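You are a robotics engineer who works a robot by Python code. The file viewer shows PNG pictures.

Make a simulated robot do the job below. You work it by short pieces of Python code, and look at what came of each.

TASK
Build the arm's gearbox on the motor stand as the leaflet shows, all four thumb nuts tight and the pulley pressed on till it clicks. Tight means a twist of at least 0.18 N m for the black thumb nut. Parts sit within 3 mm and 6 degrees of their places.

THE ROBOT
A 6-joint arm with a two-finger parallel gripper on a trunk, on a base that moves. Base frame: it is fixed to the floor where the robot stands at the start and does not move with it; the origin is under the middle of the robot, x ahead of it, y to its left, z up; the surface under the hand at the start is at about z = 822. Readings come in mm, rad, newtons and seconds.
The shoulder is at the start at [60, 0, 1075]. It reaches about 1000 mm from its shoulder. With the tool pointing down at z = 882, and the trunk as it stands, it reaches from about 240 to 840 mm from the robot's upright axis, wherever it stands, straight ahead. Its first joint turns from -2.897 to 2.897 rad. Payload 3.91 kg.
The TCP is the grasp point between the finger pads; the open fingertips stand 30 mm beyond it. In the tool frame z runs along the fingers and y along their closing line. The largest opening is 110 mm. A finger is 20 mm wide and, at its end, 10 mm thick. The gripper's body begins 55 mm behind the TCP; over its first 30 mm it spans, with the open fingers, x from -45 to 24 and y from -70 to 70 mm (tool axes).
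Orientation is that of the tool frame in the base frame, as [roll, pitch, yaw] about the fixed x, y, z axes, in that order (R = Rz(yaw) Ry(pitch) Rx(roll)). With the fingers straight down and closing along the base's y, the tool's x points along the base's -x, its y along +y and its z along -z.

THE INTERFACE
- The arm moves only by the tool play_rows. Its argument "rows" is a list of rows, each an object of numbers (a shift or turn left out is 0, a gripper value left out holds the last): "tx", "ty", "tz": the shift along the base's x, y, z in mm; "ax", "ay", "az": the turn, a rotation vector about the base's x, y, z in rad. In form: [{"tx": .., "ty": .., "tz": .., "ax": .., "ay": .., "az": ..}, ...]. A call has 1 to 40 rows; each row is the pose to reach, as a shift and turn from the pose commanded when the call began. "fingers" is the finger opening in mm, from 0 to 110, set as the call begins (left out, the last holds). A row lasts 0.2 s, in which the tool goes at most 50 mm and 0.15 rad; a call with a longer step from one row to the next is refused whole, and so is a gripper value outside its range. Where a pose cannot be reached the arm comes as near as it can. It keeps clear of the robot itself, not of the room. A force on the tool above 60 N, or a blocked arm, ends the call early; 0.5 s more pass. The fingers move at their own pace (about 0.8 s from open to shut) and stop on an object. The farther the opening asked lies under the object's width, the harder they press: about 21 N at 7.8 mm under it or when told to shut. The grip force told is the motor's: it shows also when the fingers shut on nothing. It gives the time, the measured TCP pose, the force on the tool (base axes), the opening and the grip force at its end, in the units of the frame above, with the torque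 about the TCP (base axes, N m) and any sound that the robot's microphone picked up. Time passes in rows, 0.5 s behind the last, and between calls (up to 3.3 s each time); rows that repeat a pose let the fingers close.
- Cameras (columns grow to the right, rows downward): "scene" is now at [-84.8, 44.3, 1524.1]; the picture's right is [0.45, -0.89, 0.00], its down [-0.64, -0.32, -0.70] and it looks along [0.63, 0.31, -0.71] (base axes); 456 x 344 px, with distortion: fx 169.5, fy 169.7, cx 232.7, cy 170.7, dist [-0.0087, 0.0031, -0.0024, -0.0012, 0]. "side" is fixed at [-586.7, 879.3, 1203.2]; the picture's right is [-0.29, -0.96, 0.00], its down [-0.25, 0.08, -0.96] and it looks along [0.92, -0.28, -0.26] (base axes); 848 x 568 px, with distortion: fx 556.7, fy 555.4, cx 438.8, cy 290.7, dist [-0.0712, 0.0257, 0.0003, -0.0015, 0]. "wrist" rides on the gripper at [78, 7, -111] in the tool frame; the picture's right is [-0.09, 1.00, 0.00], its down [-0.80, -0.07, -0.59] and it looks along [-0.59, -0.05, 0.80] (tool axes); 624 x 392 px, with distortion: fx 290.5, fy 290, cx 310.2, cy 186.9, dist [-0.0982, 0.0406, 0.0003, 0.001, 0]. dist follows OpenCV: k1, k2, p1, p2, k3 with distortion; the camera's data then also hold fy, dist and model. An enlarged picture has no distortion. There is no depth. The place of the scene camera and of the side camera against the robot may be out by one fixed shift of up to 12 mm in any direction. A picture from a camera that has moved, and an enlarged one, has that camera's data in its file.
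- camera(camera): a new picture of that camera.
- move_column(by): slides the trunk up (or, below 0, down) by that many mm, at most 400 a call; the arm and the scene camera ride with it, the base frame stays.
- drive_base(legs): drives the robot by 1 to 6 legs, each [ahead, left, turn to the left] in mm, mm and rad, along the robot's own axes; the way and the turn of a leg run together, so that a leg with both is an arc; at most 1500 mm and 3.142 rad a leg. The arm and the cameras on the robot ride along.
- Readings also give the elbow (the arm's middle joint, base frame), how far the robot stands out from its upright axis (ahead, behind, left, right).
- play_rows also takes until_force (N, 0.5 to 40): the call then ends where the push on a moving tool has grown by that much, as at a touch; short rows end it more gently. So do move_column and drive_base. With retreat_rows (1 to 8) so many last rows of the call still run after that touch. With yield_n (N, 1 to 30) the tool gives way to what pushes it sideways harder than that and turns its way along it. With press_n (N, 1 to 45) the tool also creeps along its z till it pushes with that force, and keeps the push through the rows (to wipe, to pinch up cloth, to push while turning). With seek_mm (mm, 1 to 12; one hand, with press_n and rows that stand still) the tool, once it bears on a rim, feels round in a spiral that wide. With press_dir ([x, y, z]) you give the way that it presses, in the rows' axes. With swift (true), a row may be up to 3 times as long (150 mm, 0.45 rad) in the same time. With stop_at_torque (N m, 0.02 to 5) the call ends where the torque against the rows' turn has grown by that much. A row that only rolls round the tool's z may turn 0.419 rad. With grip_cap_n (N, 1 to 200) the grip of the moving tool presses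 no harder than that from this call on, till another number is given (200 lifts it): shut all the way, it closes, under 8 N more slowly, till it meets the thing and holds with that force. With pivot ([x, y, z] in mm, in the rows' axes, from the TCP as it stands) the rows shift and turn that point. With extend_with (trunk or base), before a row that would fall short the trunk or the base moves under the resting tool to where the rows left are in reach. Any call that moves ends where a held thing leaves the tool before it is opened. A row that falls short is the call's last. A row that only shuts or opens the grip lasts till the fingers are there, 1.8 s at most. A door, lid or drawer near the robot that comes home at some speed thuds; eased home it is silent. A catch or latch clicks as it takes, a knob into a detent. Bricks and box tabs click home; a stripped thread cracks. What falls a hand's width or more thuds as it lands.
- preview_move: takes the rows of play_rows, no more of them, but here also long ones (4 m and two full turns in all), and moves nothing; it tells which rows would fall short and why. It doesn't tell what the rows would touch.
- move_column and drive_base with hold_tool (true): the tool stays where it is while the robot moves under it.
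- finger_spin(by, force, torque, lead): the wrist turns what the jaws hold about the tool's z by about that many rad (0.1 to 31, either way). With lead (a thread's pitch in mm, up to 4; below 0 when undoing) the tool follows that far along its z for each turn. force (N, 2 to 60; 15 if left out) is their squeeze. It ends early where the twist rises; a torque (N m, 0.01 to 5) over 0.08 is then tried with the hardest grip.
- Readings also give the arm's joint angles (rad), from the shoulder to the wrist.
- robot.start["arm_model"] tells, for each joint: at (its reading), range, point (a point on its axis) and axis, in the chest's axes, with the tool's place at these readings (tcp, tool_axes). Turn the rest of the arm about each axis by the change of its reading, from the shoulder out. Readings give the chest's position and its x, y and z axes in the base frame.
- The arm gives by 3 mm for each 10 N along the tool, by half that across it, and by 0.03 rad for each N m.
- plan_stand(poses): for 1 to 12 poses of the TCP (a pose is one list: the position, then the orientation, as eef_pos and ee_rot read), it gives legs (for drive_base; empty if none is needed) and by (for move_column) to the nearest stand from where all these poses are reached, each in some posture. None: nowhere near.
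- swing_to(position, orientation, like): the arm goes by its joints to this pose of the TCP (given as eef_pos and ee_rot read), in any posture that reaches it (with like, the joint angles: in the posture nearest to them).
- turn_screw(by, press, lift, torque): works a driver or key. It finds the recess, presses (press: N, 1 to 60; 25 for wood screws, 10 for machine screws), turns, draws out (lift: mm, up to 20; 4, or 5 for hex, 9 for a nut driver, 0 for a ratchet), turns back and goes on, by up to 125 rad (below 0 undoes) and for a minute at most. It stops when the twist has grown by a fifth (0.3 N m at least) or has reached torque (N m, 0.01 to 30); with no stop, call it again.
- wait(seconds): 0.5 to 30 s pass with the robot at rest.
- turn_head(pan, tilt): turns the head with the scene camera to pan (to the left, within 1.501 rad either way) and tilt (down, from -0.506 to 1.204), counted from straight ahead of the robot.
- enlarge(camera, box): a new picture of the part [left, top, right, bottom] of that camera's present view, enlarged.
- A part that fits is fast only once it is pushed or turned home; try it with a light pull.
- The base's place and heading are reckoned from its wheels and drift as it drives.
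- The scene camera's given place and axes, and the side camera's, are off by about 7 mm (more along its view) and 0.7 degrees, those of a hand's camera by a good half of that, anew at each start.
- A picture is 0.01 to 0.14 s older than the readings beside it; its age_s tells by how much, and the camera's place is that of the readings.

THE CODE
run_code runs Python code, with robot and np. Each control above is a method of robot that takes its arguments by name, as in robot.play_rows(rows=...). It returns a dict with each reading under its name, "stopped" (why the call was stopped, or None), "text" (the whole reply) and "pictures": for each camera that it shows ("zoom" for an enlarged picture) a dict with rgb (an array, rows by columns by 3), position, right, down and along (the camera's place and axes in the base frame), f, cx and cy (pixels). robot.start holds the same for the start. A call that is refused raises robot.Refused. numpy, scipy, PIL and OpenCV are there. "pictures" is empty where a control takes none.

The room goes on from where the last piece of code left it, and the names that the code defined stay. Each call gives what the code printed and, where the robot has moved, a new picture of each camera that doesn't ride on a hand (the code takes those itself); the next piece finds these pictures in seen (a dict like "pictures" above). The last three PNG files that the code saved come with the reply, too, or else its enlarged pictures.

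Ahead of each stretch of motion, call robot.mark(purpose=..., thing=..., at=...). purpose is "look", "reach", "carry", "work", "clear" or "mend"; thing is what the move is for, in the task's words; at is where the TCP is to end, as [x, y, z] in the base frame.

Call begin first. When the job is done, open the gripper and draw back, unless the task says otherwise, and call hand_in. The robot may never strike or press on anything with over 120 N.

Request:
begin()

```text
The code runs in /workdir/runs/start0.
time: 0.0
eef_pos: [320.4, 365.1, 1197.4]
ee_rot: [-3.141, 0.0, -3.14]
wrist_force: [0.6, 0.8, -0.3]
torque: [0.02, 0.0, -0.01]
width: 110.1
finger_force: 0.0
joint angles: [-1.098, 0.33, 0.0, 1.367, 0.0, 1.445, 1.098]
elbow: [102.1, 80.0, 1499.2]
trunk travel left (down, up): [-490.0, 50.0]
robot x, y, heading: [-0.5, -1.6, -0.003]
stands out: [368.0, 280.0, 442.0, 280.0]
chest position: [0.8, 1.0, 1074.5]
chest axes: [[1.0, 0.0, -0.0001], [0.0, 1.0, -0.0011], [0.0001, 0.0011, 1.0]]
head pan, tilt: [0.464, 0.794]
at 0 s; pictures: scene, side
```

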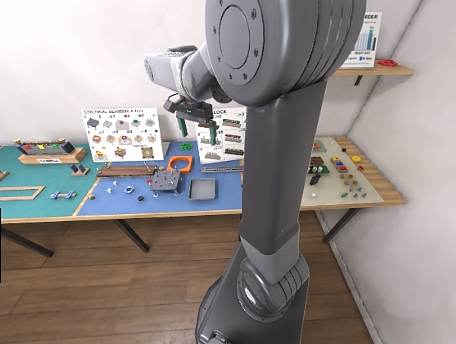

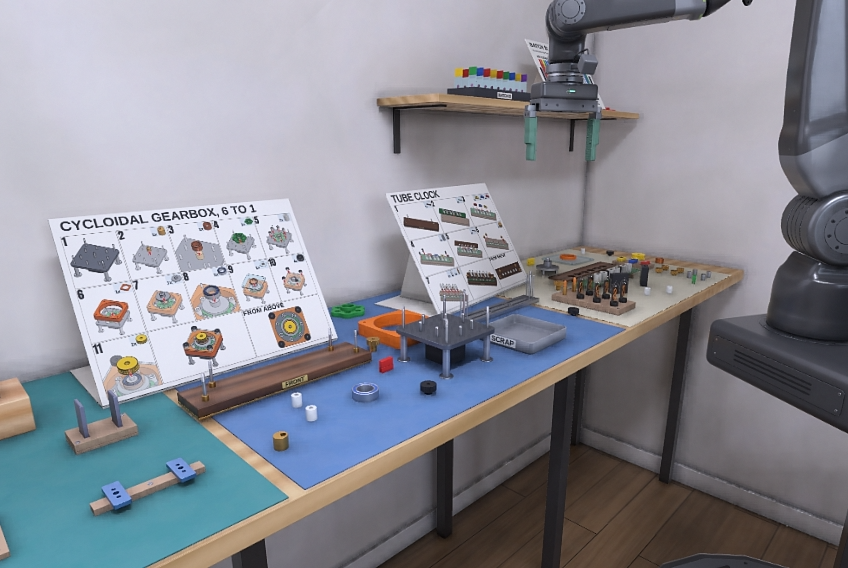

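```python
import numpy as np, cv2
from PIL import Image
print(robot.start.keys())
print(robot.start['arm_model'])
def save(p,name):
    Image.fromarray(np.asarray(p['rgb']).astype(np.uint8)).save(name)
r=robot.enlarge(camera='side',box=[40,190,340,410]); print(r['text']); p=r['pictures']['zoom']; print({k:v for k,v in p.items() if k!='rgb'}, p['rgb'].shape); save(p,'a.png')
r=robot.enlarge(camera='side',box=[250,280,600,470]); save(r['pictures']['zoom'],'b.png')
r=robot.enlarge(camera='scene',box=[70,100,260,230]); save(r['pictures']['zoom'],'c.png')
```

```text
dict_keys(['stopped', 'text', 'time', 'eef_pos', 'ee_rot', 'wrist_force', 'torque', 'width', 'finger_force', 'joint angles', 'elbow', 'trunk travel left (down, up)', 'robot x, y, heading', 'stands out', 'chest position', 'chest axes', 'head pan, tilt', 'pictures', 'arm_model'])
{'at': [-1.09799, 0.33057, 0.0, 1.36624, 0.0, 1.44478, 1.09799], 'range': [[-2.86234, 2.86234], [-1.46608, 2.05949], [0.0, 0.0], [0.03491, 2.6529], [-2.86234, 2.86234], [-2.00713, 2.00713], [-3.00197, 3.00197]], 'point': [[59.9, -1.0, -179.9], [59.8, -1.2, 0.1], [78.9, 35.9, 122.2], [101.8, 80.5, 423.2], [151.0, 176.7, 359.2], [319.5, 363.3, 328.7], [319.5, 363.4, 258.7]], 'axis': [[0.0001, 0.0011, -1.0], [-0.8903, 0.4553, 0.0004], [0.0, 0.0, 0.0], [-0.8903, 0.4553, 0.0004], [0.4517, 0.8834, -0.1246], [-0.8903, 0.4553, 0.0003], [0.0002, 0.0011, -1.0]], 'slides': [False, False, False, False, False, False, False], 'tcp': [319.6, 363.5, 123.7], 'tool_axes': [[-1.0, 0.0, -0.0002], [0.0, 1.0, 0.0011], [0.0002, 0.0011, -1.0]]}
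2.51 times; it has an f, cx and cy of its own
{'position': array([-586.7,  879.3, 1203.2]), 'right': array([-0.2932, -0.9561,  0.    ]), 'down': array([-0.252 ,  0.0773, -0.9646]), 'along': array([ 0.9222, -0.2828, -0.2636]), 'f': 1398.7, 'cx': 1064.5, 'cy': 261.8, 'age_s': 0.115} (572, 848, 3)
at 0 s; pictures: a.png, b.png, c.png
```

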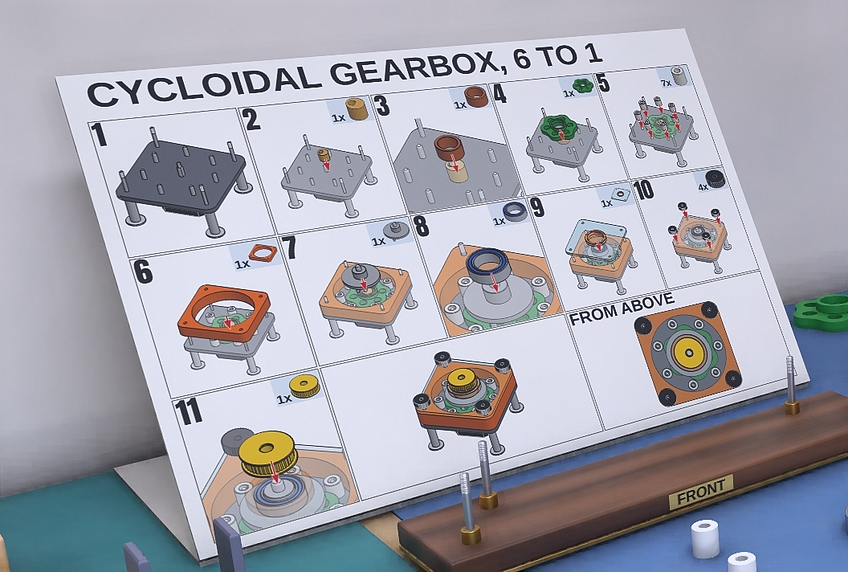

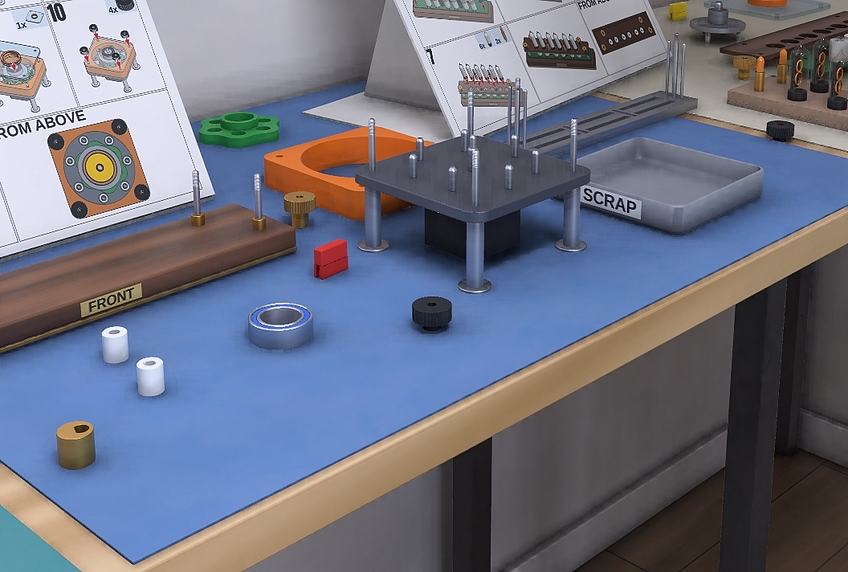

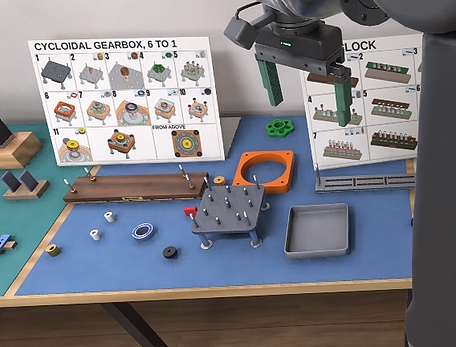

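```python
def zoom(cam,box,name):
    r=robot.enlarge(camera=cam,box=box); p=r['pictures']['zoom']; save(p,name); return p
zoom('side',[55,215,185,300],'a.png')
zoom('side',[170,200,310,295],'b.png')
zoom('side',[70,270,210,365],'c.png')
```

```text
at 0 s; pictures: a.png, b.png, c.png
```

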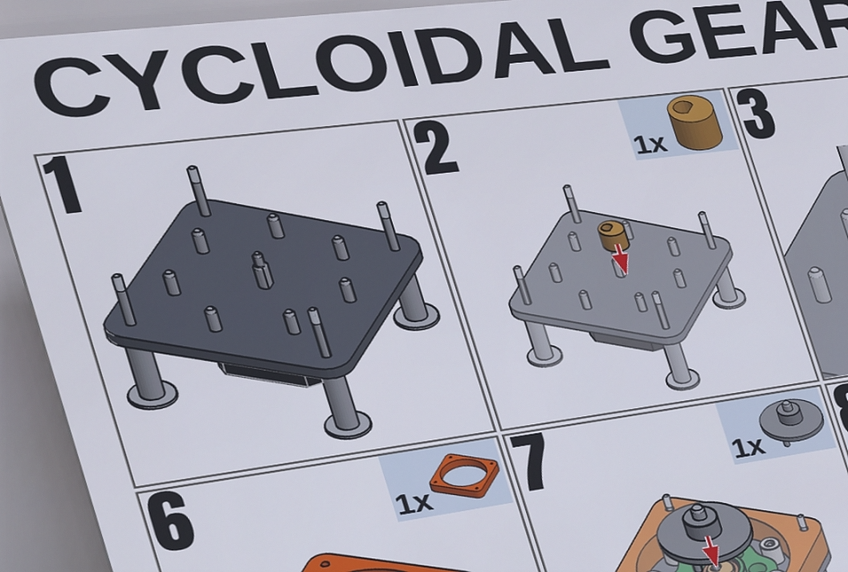

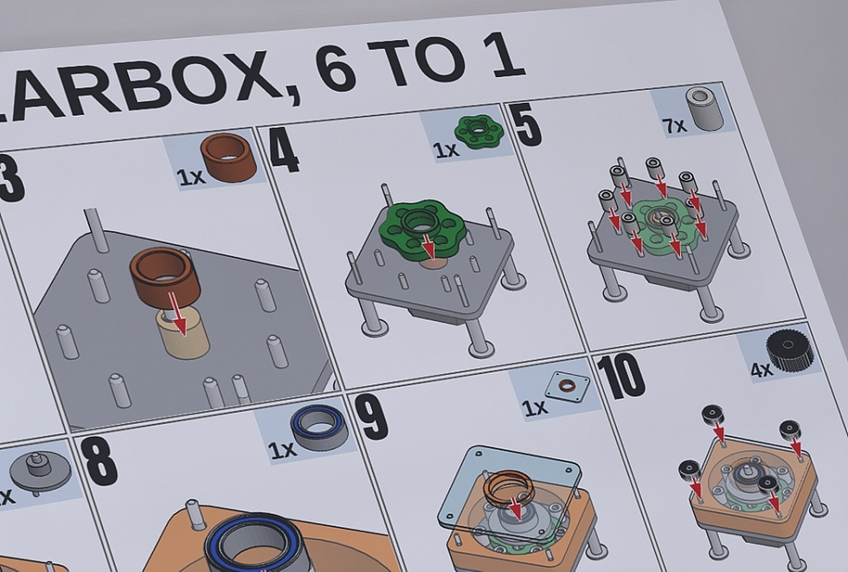

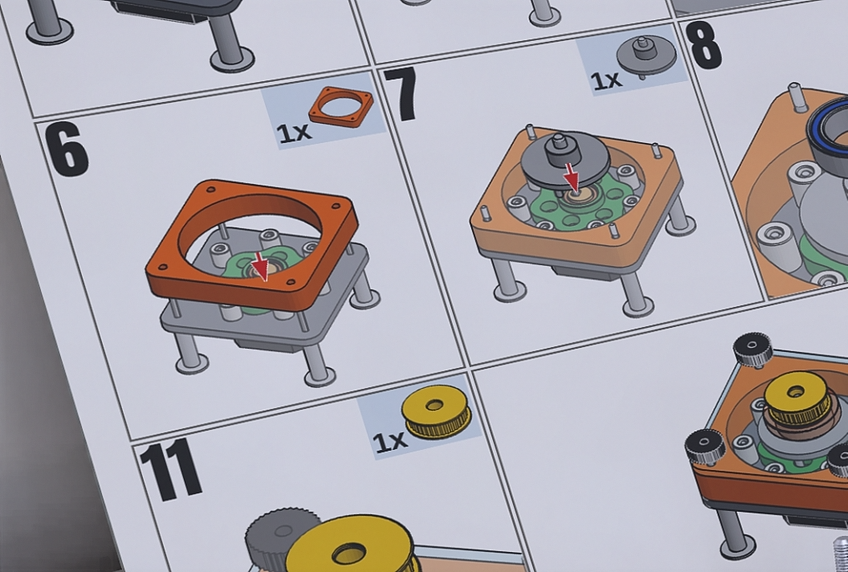

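```python
zoom('side',[185,245,325,340],'a.png')
zoom('side',[85,315,235,410],'b.png')
zoom('side',[510,235,745,335],'c.png')
```

```text
at 0 s; pictures: a.png, b.png, c.png
```

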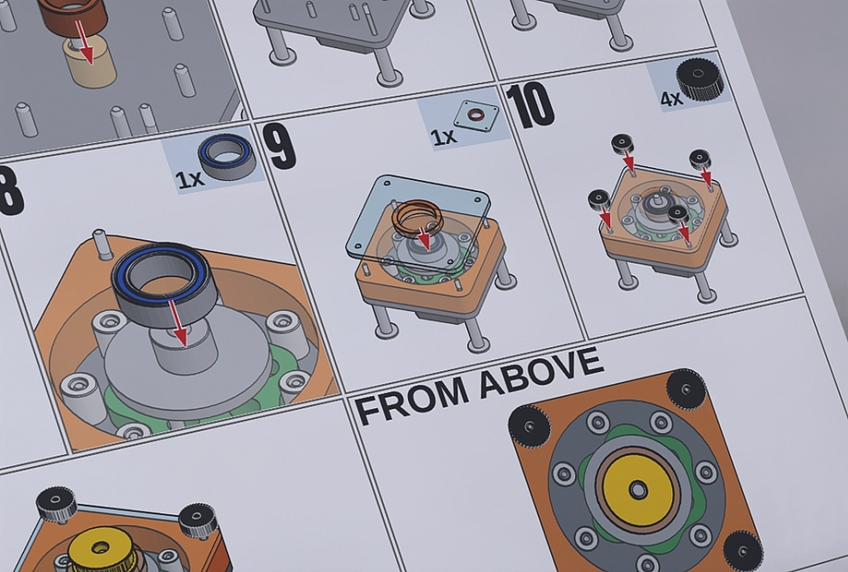

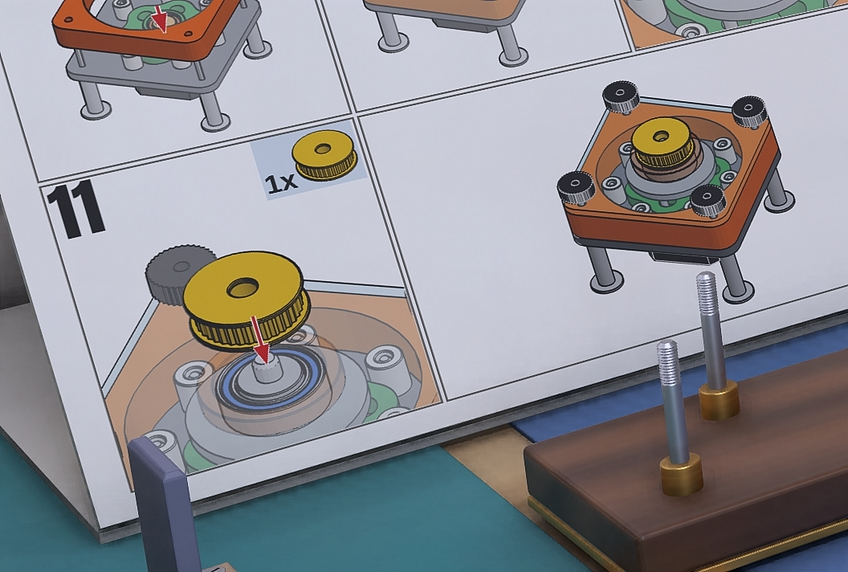

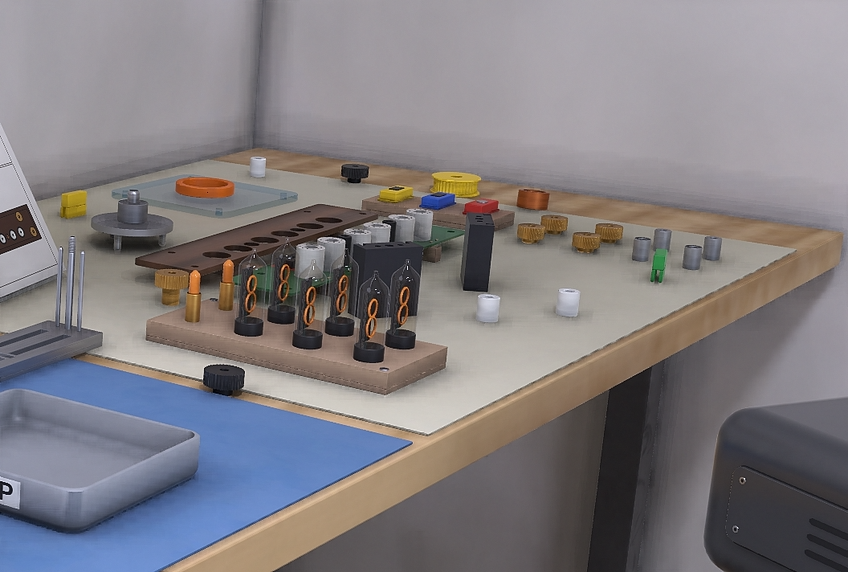

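```python
zoom('scene',[295,130,415,215],'a.png')
r=robot.camera(camera='wrist'); save(r['pictures']['wrist'],'b.png'); print({k:v for k,v in r['pictures']['wrist'].items() if k!='rgb'})
zoom('scene',[0,130,110,225],'c.png')
for k,p in robot.start['pictures'].items(): print(k,{k:v for k,v in p.items() if k!='rgb'})
```

```text
{'position': array([ 242.5,  371.9, 1310. ]), 'right': array([ 0.0882,  0.9961, -0.0025]), 'down': array([ 0.8007, -0.0694,  0.595 ]), 'along': array([ 0.5925, -0.0545, -0.8037]), 'f': 290.5, 'cx': 310.2, 'cy': 186.9, 'fy': 290.0, 'dist': array([-0.0982,  0.0406,  0.0003,  0.001 ,  0.    ]), 'model': 'radial', 'age_s': 0.121}
scene {'position': array([ -84.8,   44.3, 1524.1]), 'right': array([ 0.4482, -0.8939,  0.0009]), 'down': array([-0.6376, -0.3204, -0.7006]), 'along': array([ 0.6266,  0.3134, -0.7135]), 'f': 169.5, 'cx': 232.7, 'cy': 170.7, 'fy': 169.7, 'dist': array([-0.0087,  0.0031, -0.0024, -0.0012,  0.    ]), 'model': 'radial', 'age_s': 0.114}
wrist {'position': array([ 242.5,  371.9, 1310. ]), 'right': array([ 0.0882,  0.9961, -0.0025]), 'down': array([ 0.8007, -0.0694,  0.595 ]), 'along': array([ 0.5925, -0.0545, -0.8037]), 'f': 290.5, 'cx': 310.2, 'cy': 186.9, 'fy': 290.0, 'dist': array([-0.0982,  0.0406,  0.0003,  0.001 ,  0.    ]), 'model': 'radial', 'age_s': 0.121}
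side {'position': array([-586.7,  879.3, 1203.2]), 'right': array([-0.2932, -0.9561,  0.    ]), 'down': array([-0.252 ,  0.0773, -0.9646]), 'along': array([ 0.9222, -0.2828, -0.2636]), 'f': 556.7, 'cx': 438.8, 'cy': 290.7, 'fy': 555.4, 'dist': array([-0.0712,  0.0257,  0.0003, -0.0015,  0.    ]), 'model': 'radial', 'age_s': 0.115}
at 0 s; pictures: a.png, b.png, c.png
```

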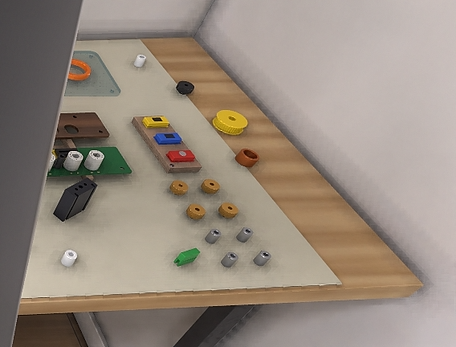

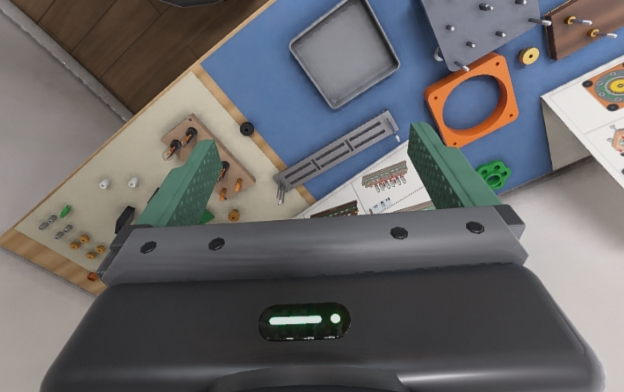

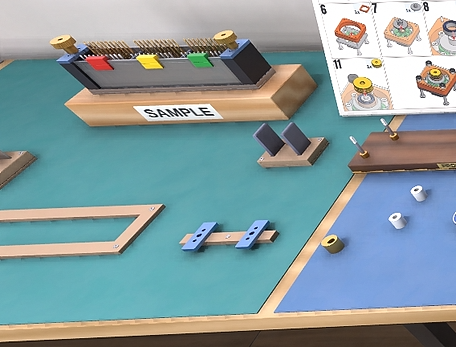

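```python
from scipy.spatial.transform import Rotation as Rot
np.set_printoptions(precision=2,suppress=True,linewidth=160)
def Kof(p): return np.array([[p['f'],0,p['cx']],[0,p.get('fy',p['f']),p['cy']],[0,0,1.]])
def Rof(p):
    R=np.array([p['right'],p['down'],p['along']],float).T
    u,s,vt=np.linalg.svd(R); return u@vt
def ray(p,u,v):
    d=np.asarray(p.get('dist',np.zeros(5)),float)
    xy=cv2.undistortPoints(np.array([[[u,v]]],float),Kof(p),d).ravel()
    w=Rof(p)@np.array([xy[0],xy[1],1.]); return np.array(p['position'],float), w/np.linalg.norm(w)
def onz(p,u,v,z):
    o,d=ray(p,u,v); return o+d*(z-o[2])/d[2]
def proj(p,X):
    X=np.atleast_2d(np.array(X,float)); c=(X-p['position'])@Rof(p)
    d=np.asarray(p.get('dist',np.zeros(5)),float)
    return cv2.projectPoints(c,np.zeros(3),np.zeros(3),Kof(p),d)[0].reshape(-1,2)
def tri(obs):
    A=np.zeros((3,3));b=np.zeros(3);rs=[]
    for p,u,v in obs:
        o,d=ray(p,u,v);M=np.eye(3)-np.outer(d,d);A+=M;b+=M@o;rs.append((o,M))
    X=np.linalg.solve(A,b); return X,[round(float(np.linalg.norm(M@(X-o))),2) for o,M in rs]
S0=robot.start['pictures']
sc,sd,wr=S0['scene'],S0['side'],S0['wrist']
for n,(u,v) in dict(ecc=(281,447),w1=(296,405),w2=(311,418),brg=(365,397),nut1=(428,392),leg=(447,376),leg2=(404,359),leg3=(487,359),green=(348,314),nut2=(573,314),carrier=(547,272),w3=(647,294),w4=(670,291),w5=(581,253),nut3=(610,255),pulley=(638,259),bush=(659,263),edge1=(290,499),edge2=(744,270),edge3=(240,526)).items():
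    print(n,onz(sd,u,v,822))
```

```text
ecc [ 75.77 888.24 822.  ]
w1 [191.24 862.77 822.  ]
w2 [144.01 844.61 822.  ]
brg [188.59 759.64 822.  ]
nut1 [177.44 662.54 822.  ]
leg [226.73 615.54 822.  ]
leg2 [320.11 666.45 822.  ]
leg3 [276.26 524.2  822.  ]
green [616.02 724.58 822.  ]
nut2 [466.44 238.76 822.  ]
carrier [854.82 100.54 822.  ]
w3 [559.37 -32.12 822.  ]
w4 [ 566.15 -109.99  822.  ]
w5 [1079.16 -149.81  822.  ]
nut3 [1020.23 -228.4   822.  ]
pulley [ 936.19 -281.28  822.  ]
bush [ 863.71 -309.01  822.  ]
edge1 [-38.77 882.45 822.  ]
edge2 [ 703.36 -502.42  822.  ]
edge3 [-70.93 934.24 822.  ]
at 0 s; pictures: none, as the robot has not moved
```

```python
zoom('side',[515,240,660,330],'a.png')
zoom('side',[610,240,750,320],'b.png')
zoom('side',[325,285,470,385],'c.png')
```

```text
at 0 s; pictures: a.png, b.png, c.png
```

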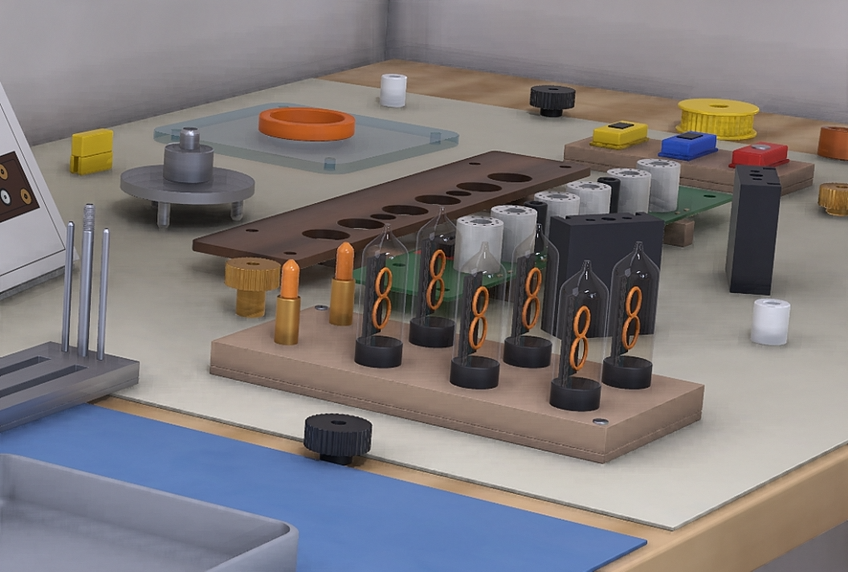

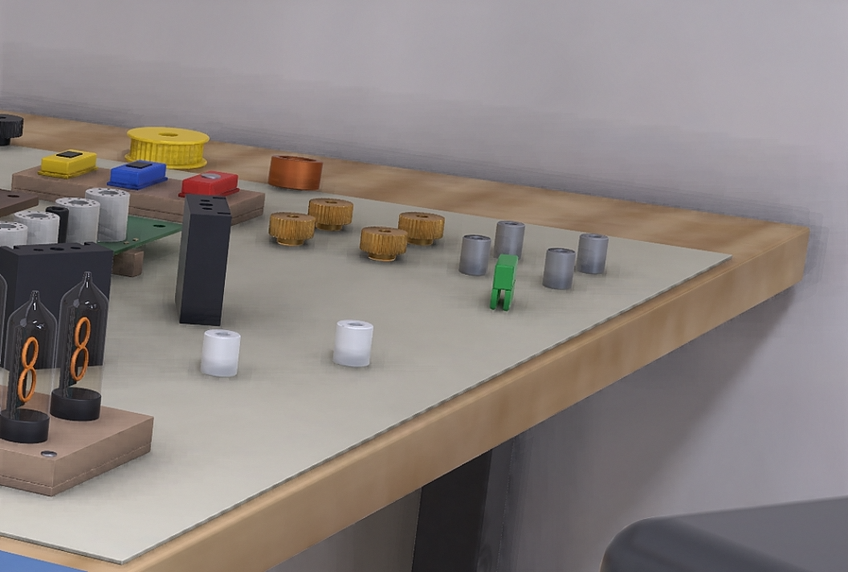

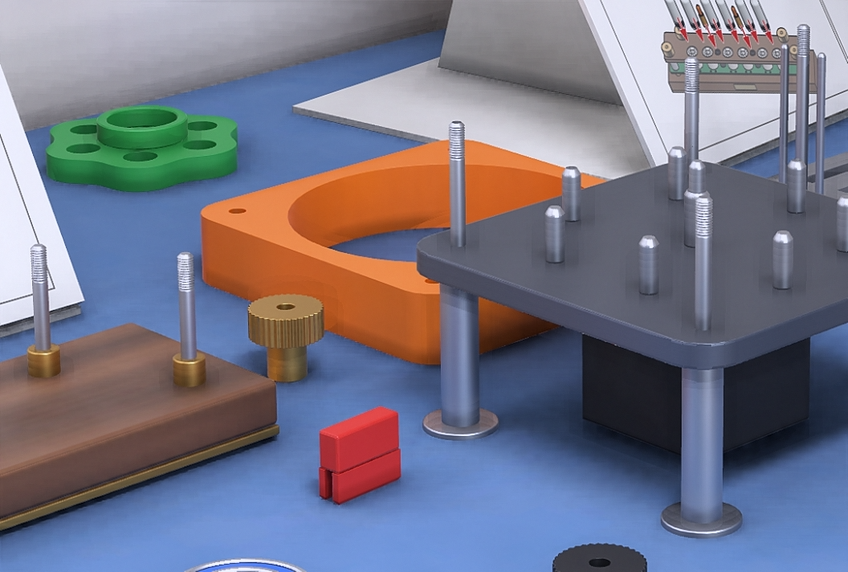

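```python
zoom('wrist',[400,0,624,200],'a.png')
zoom('wrist',[0,100,300,300],'b.png')
zoom('scene',[140,130,250,215],'c.png')
```

```text
at 0 s; pictures: a.png, b.png, c.png
```

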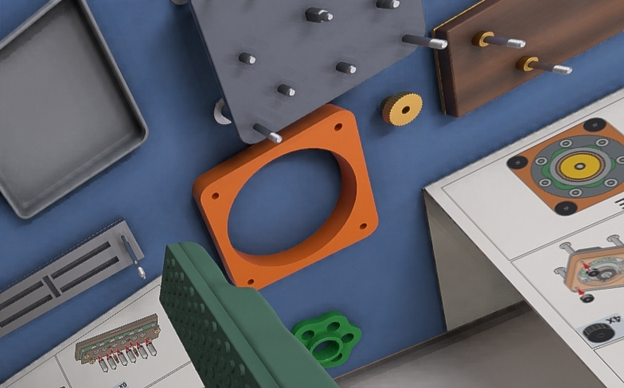

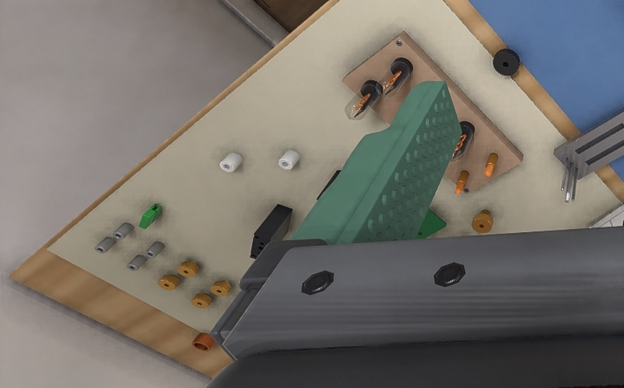

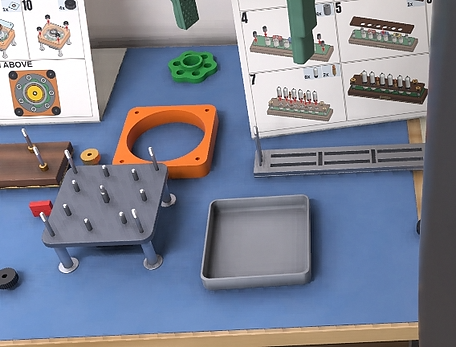

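```python
robot.mark(purpose='look',thing='rollers and thumb nuts on the bench',at=[320,365,1197])
r=robot.turn_head(pan=1.25,tilt=0.72); print(r['text'])
```

```text
time: 1.5
eef_pos: [320.2, 364.9, 1197.3]
ee_rot: [-3.141, 0.0, -3.14]
wrist_force: [0.7, 0.4, 0.7]
torque: [-0.01, -0.04, 0.0]
width: 110.1
finger_force: 0.1
joint angles: [-1.098, 0.33, 0.0, 1.367, 0.0, 1.445, 1.098]
elbow: [102.1, 80.0, 1499.2]
trunk travel left (down, up): [-490.0, 50.0]
robot x, y, heading: [-0.5, -1.6, -0.003]
stands out: [368.0, 280.0, 442.0, 280.0]
chest position: [0.7, 1.0, 1074.5]
chest axes: [[1.0, 0.0, -0.0001], [0.0, 1.0, -0.0011], [0.0001, 0.0011, 1.0]]
head pan, tilt: [1.248, 0.723]
at 2 s; pictures: scene, side
```

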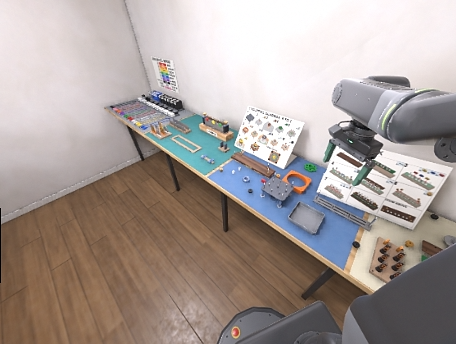

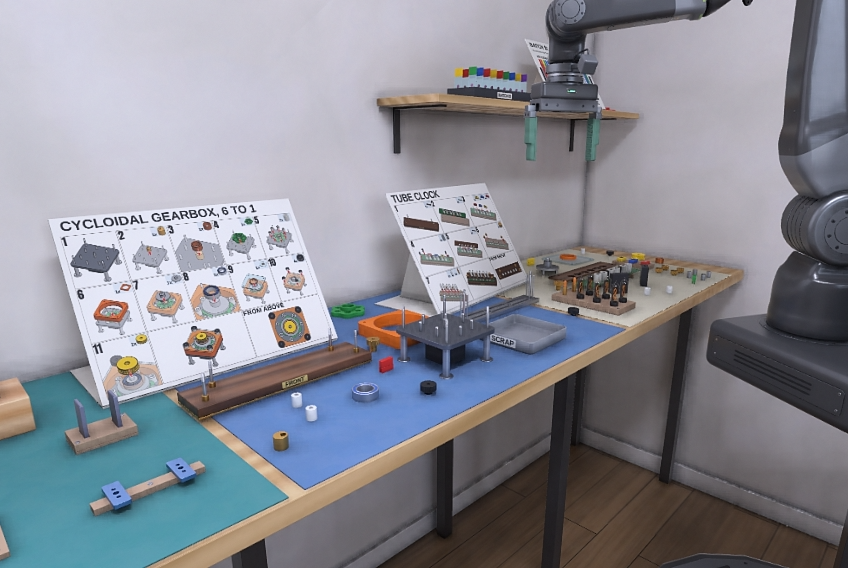

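```python
zoom('scene',[100,85,190,150],'a.png')
zoom('scene',[155,110,240,180],'b.png')
zoom('scene',[345,205,456,300],'c.png')
```

```text
at 2 s; pictures: a.png, b.png, c.png
```

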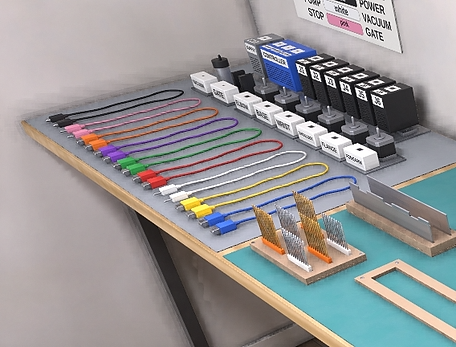

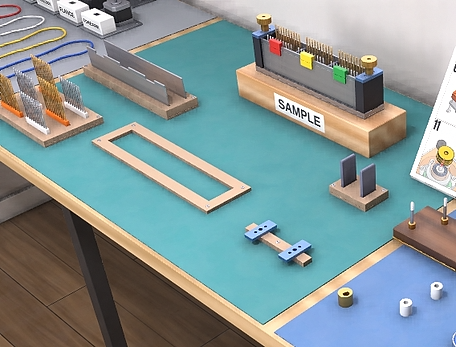

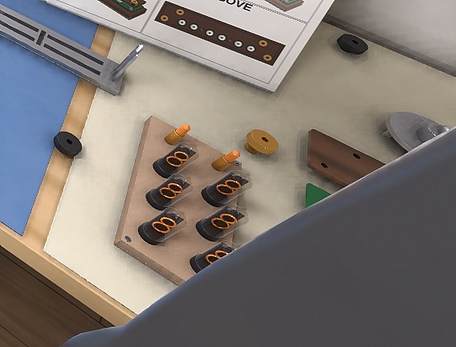

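```python
sc2=seen['scene']
e1=onz(sd,290,499,822);e2=onz(sd,744,270,822)
print(onz(sc,74,215,822),onz(sc,408,201,822),onz(sc2,207,176,822),onz(sc2,346,276,822))
z=zoom('scene',[345,205,456,300],'c.png')
print('nut4',onz(z,351,44,836),'nut2',onz(z,67,143,836))
TH=0.475
U=np.array([np.cos(TH),np.sin(TH),0]);V=np.array([-np.sin(TH),np.cos(TH),0]);Z=np.array([0,0,1.])
def uv(X): X=np.asarray(X,float); return np.array([X@U,X@V,X[2]])
def xyz(u,v,z): return u*U+v*V+z*Z
print(uv(onz(z,351,44,836)), uv(e1),uv(e2))
for q in [(112,116),(207,177),(346,277)]: print(uv(onz(sc2,*q,822)))
zoom('scene',[200,260,400,344],'a.png')
zoom('scene',[280,135,400,235],'b.png')
zoom('side',[660,270,848,568],'c.png')
```

```text
[-55.99 878.02 822.  ] [ 732.27 -523.19  822.  ] [-47.83 860.7  822.  ] [329.19 159.54 822.  ]
nut4 [916.59 220.24 836.  ] nut2 [451.98 237.1  836.  ]
[ 915.84 -223.34  836.  ] [369.1  802.49 822.  ] [ 395.72 -768.47  822.  ]
[ 243.1  2137.17  822.  ]
[345.46 780.4  822.  ]
[362.19  -9.8  822.  ]
at 2 s; pictures: a.png, b.png, c.png
```

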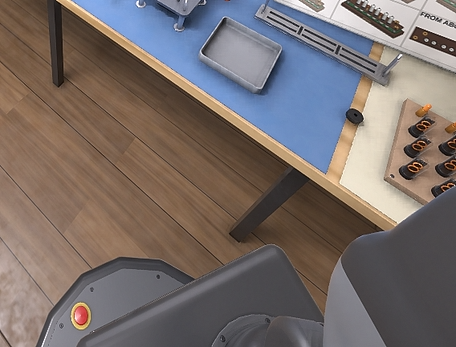

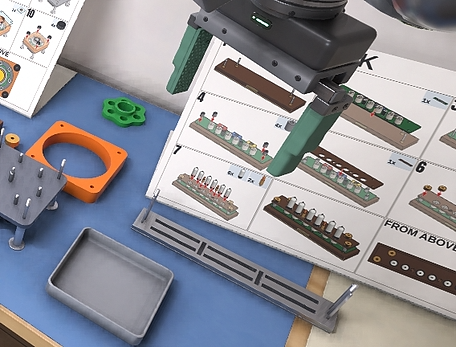

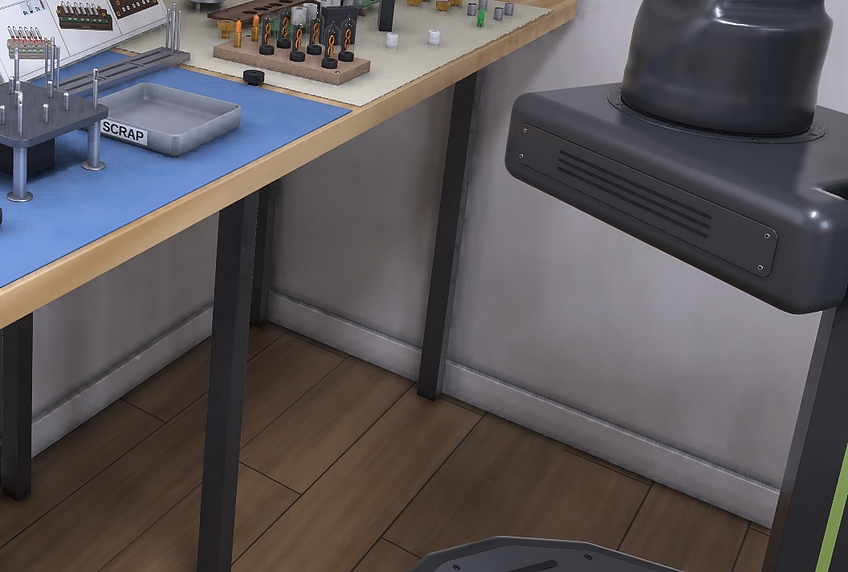

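```python
TH=0.497
U=np.array([np.cos(TH),np.sin(TH),0]);V=np.array([-np.sin(TH),np.cos(TH),0])
za=robot.enlarge(camera='scene',box=[200,260,400,344])['pictures']['zoom']
print('leg',uv(onz(za,238,241,0)),uv(onz(za,57,86,0)))
zs=robot.enlarge(camera='side',box=[660,270,848,568])['pictures']['zoom']
print('leg',uv(onz(zs,428,398,0)),uv(onz(zs,258,322,0)),uv(onz(zs,17,497,0)))
print('platform',onz(za,272,243,895),onz(za,80,338,895), onz(zs,518,97,895), onz(zs,800,200,895))
print(uv(e1),uv(e2))
for n,(u,v) in dict(ecc=(281,447),w1=(296,405),w2=(311,418),brg=(365,397),nut1=(428,392),leg=(447,376),leg2=(404,359),leg3=(487,359),green=(348,314),nut2=(573,314),carrier=(547,272),w3=(647,294),w4=(670,291),w5=(581,253),nut3=(610,255),pulley=(638,259),bush=(659,263)).items():
    print(n,uv(onz(sd,u,v,822)))
print('leaflet top', [ (uv(tri([(sd,*a),(sc2,*b)])[0]),tri([(sd,*a),(sc2,*b)])[1]) for a,b in [((50,219),(249,107)),((290,199),(304,122)),((387,194),(338,146)),((487,183),(452,167))]])
```

```text
leg [505.52 -35.53   0.  ] [486.42 773.62   0.  ]
leg [ 532.98 -767.38    0.  ] [ 919.09 -780.92    0.  ] [914.29  -3.15   0.  ]
platform [152.66 126.85 895.  ] [-121.11  124.25  895.  ] [150.31 144.34 895.  ] [-101.61  126.36  895.  ]
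[386.66 794.18 822.  ] [ 378.72 -776.99  822.  ]
ecc [490.11 744.65 822.  ]
w1 [579.46 667.21 822.  ]
w2 [529.29 673.76 822.  ]
brg [527.96 577.81 822.  ]
nut1 [471.87 497.78 822.  ]
leg [492.79 432.97 822.  ]
leg2 [599.14 433.19 822.  ]
leg3 [492.77 329.07 822.  ]
green [886.96 343.2  822.  ]
nut2 [523.84 -12.52 822.  ]
carrier [ 799.34 -319.19  822.  ]
w3 [ 476.38 -294.93  822.  ]
w4 [ 445.21 -366.61  822.  ]
w5 [ 877.18 -646.22  822.  ]
nut3 [ 787.9 -687.2  822. ]
pulley [ 688.81 -693.62  822.  ]
bush [ 611.89 -683.43  822.  ]
leaflet top [(array([ 872.86,  880.93, 1086.14]), [9.57, 9.57]), (array([ 879.21,  476.2 , 1092.02]), [1.12, 1.12]), (array([ 824.44,  260.09, 1073.63]), [18.36, 18.36]), (array([ 896.53, -144.51, 1091.26]), [4.53, 4.53])]
at 2 s; pictures: 029_zoom.png, 030_zoom.png
```

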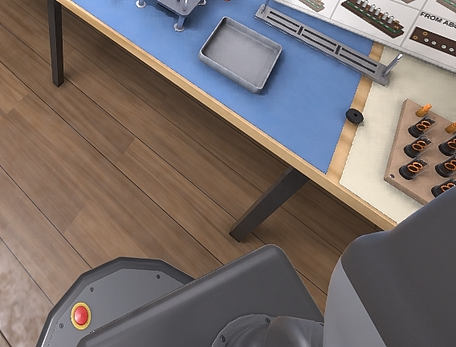

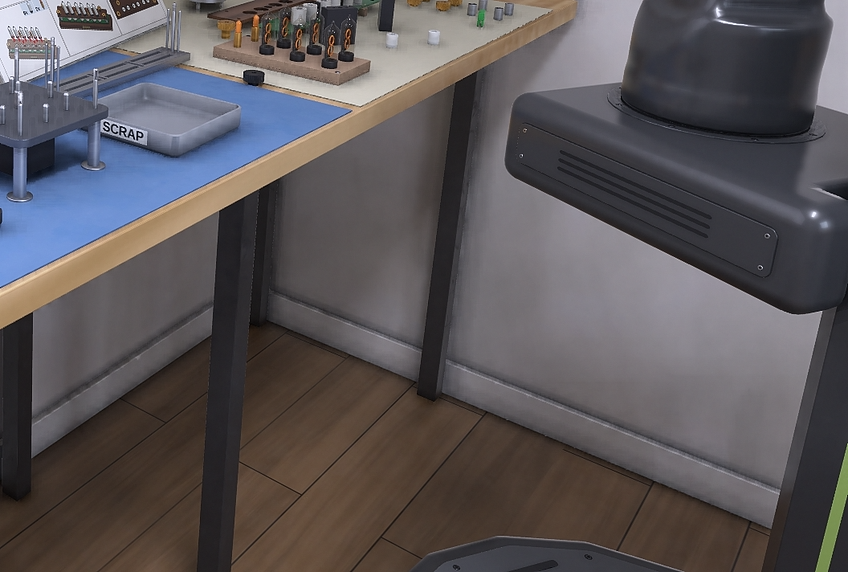

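```python
ST={}
def upd(r):
    ST['r']=r
    ST['p']=np.array(r['eef_pos'],float); ST['R']=Rot.from_euler('xyz',r['ee_rot']).as_matrix()
    ST['base']=np.array(r['robot x, y, heading'],float); ST['w']=r['width']
    return r
def brief(r):
    R=Rot.from_euler('xyz',r['ee_rot']).as_matrix()
    print('t',r['time'],'uvz',uv(r['eef_pos']),'yaw',round(yawof(R),4),'tilt',np.round(R[:2,2],4).tolist(),'F',r['wrist_force'],'T',r['torque'],'w',r['width'],'gf',r['finger_force'],'stop',r['stopped'])
    ex=[l for l in r['text'].split('\n') if not any(l.startswith(k) for k in ['time:','eef_pos','ee_rot','wrist_force','torque:','width','finger_force','joint angles','elbow','trunk travel','robot x','stands out','chest','head pan'])]
    if ex: print('   ',ex)
def Rdown(yaw):  # yaw in bench frame: 0 = camera toward robot, closing along v
    return Rot.from_euler('z',yaw+TH).as_matrix()@np.diag([-1.,1,-1])
def yawof(R): 
    a=np.arctan2(-R[1,0],-R[0,0])-TH; return (a+np.pi)%(2*np.pi)-np.pi
def drive_to(u,v,h=None,**k):
    x,y,th=ST['base']; h=TH if h is None else h
    d=xyz(u,v,0)[:2]-np.array([x,y]); c,s=np.cos(th),np.sin(th); d=np.array([c*d[0]+s*d[1],-s*d[0]+c*d[1]])
    a=h-th
    if abs(a)>0.02:
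        M=np.array([[np.sin(a)/a,-(1-np.cos(a))/a],[(1-np.cos(a))/a,np.sin(a)/a]]); d=np.linalg.solve(M,d)
    else: a=0.
    r=upd(robot.drive_base(legs=[[float(d[0]),float(d[1]),float(a)]],**k)); brief(r); print('base uv',uv([*ST['base'][:2],0]),ST['base'][2]-TH); return r
upd(r) if 'eef_pos' in r else upd(robot.start)
robot.mark(purpose='reach',thing='eccentric (brass cam)',at=xyz(470,535,1197).tolist())
r=drive_to(150,170)
r=upd(robot.turn_head(pan=-0.15,tilt=0.72)); print(r['text'])
W=[]
def wpic(name=None):
    r=robot.camera(camera='wrist'); p=r['pictures']['wrist']; p['tp']=ST['p'].copy(); p['tR']=ST['R'].copy(); p['w']=ST['w']; W.append(p)
    if name: save(p,name)
    return p
p=wpic('a.png')
```

```text
t 3.6 uvz [ 467.69  541.75 1198.7 ] yaw 0.0146 tilt [0.0018, -0.0031] F [-0.4, 0.7, 0.0] T [-0.02, 0.03, 0.01] w 110.1 gf 0.1 stop None
base uv [154.83 167.78   0.  ] 0.01200000000000001
time: 5.6
eef_pos: [153.1, 698.9, 1198.9]
ee_rot: [-3.14, 0.0, -2.63]
wrist_force: [0.2, -0.3, -0.2]
torque: [-0.05, -0.03, 0.0]
width: 110.1
finger_force: 0.1
joint angles: [-1.098, 0.33, 0.0, 1.367, 0.0, 1.445, 1.098]
elbow: [103.7, 342.5, 1499.2]
trunk travel left (down, up): [-490.0, 50.0]
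robot x, y, heading: [56.1, 221.4, 0.509]
stands out: [368.0, 280.0, 442.0, 280.0]
chest position: [53.4, 224.0, 1074.8]
chest axes: [[0.8717, 0.49, -0.0001], [-0.49, 0.8717, -0.0011], [-0.0004, 0.001, 1.0]]
head pan, tilt: [-0.148, 0.723]
at 6 s; pictures: scene, side, a.png
```

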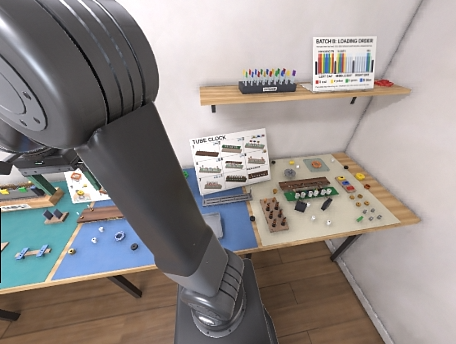

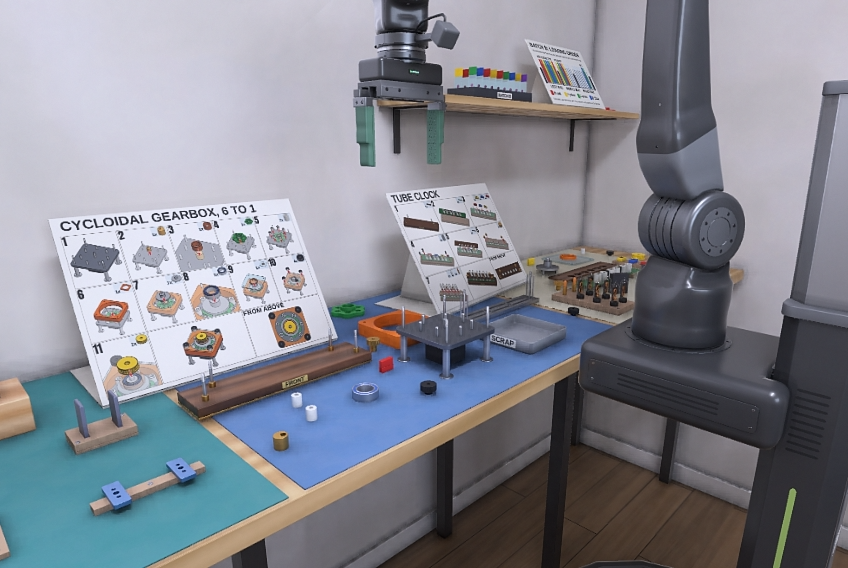

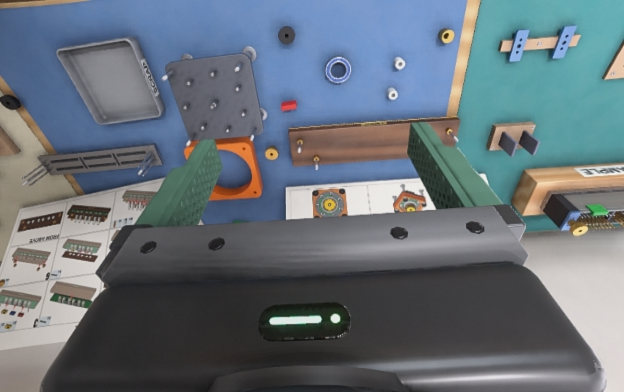

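```python
def wzoom(box,name=None):
    p=robot.enlarge(camera='wrist',box=[int(round(b)) for b in box])['pictures']['zoom']; p['tp']=ST['p'].copy(); p['tR']=ST['R'].copy(); p['w']=ST['w']; W.append(p)
    if name: save(p,name)
    return p
sc3=seen['scene']
z_st0=wzoom([130,40,300,147],'a.png')
z_ec0=wzoom([394,4,498,69],'b.png')
z_r0=zoom('scene',[255,145,405,240],'c.png')
```

```text
at 6 s; pictures: a.png, b.png, c.png
```

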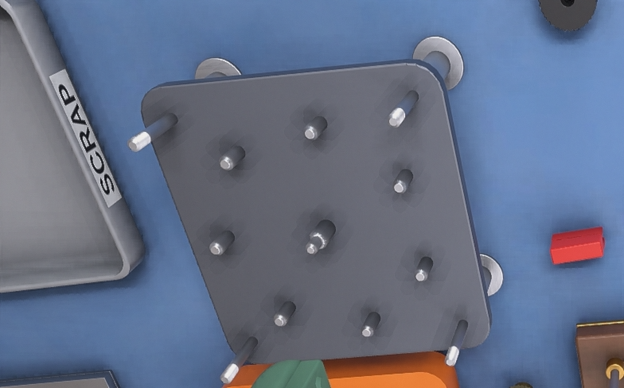

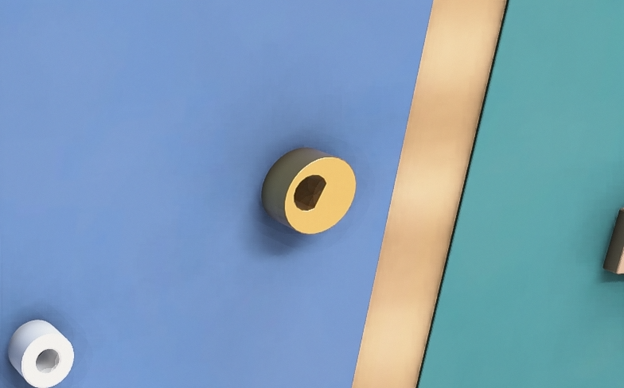

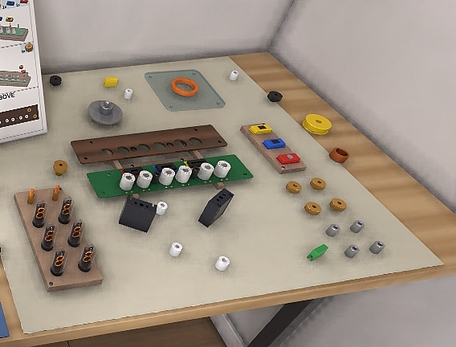

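```python
def rect(p,c,half,z,px=8,name=None,show=None):
    # top-down view on plane z, u up, v left
    n=int(2*half*px); ii,jj=np.meshgrid(np.arange(n),np.arange(n),indexing='ij')
    uu=c[0]+half-(ii+.5)/px; vv=c[1]+half-(jj+.5)/px
    X=uu[...,None]*U+vv[...,None]*V+z*Z
    q=proj(p,X.reshape(-1,3)).reshape(n,n,2).astype(np.float32)
    im=cv2.remap(np.asarray(p['rgb']).astype(np.uint8),q[...,0],q[...,1],cv2.INTER_CUBIC)
    if name: Image.fromarray(im).save(name)
    return im
def up(p,box,k,name):
    im=Image.fromarray(np.asarray(p['rgb']).astype(np.uint8)).crop(box); im.resize((im.width*k,im.height*k),Image.BICUBIC).save(name)
zs_st=zoom('side',[385,285,510,385],'a.png')
z_sh0=wzoom([164,72,268,137]); up(z_sh0,(230,120,390,260),5,'b.png')
zs_sh=zoom('side',[425,300,465,335],'c.png'); print(zs_sh['f'])
```

```text
8213.1
at 6 s; pictures: a.png, b.png, c.png
```

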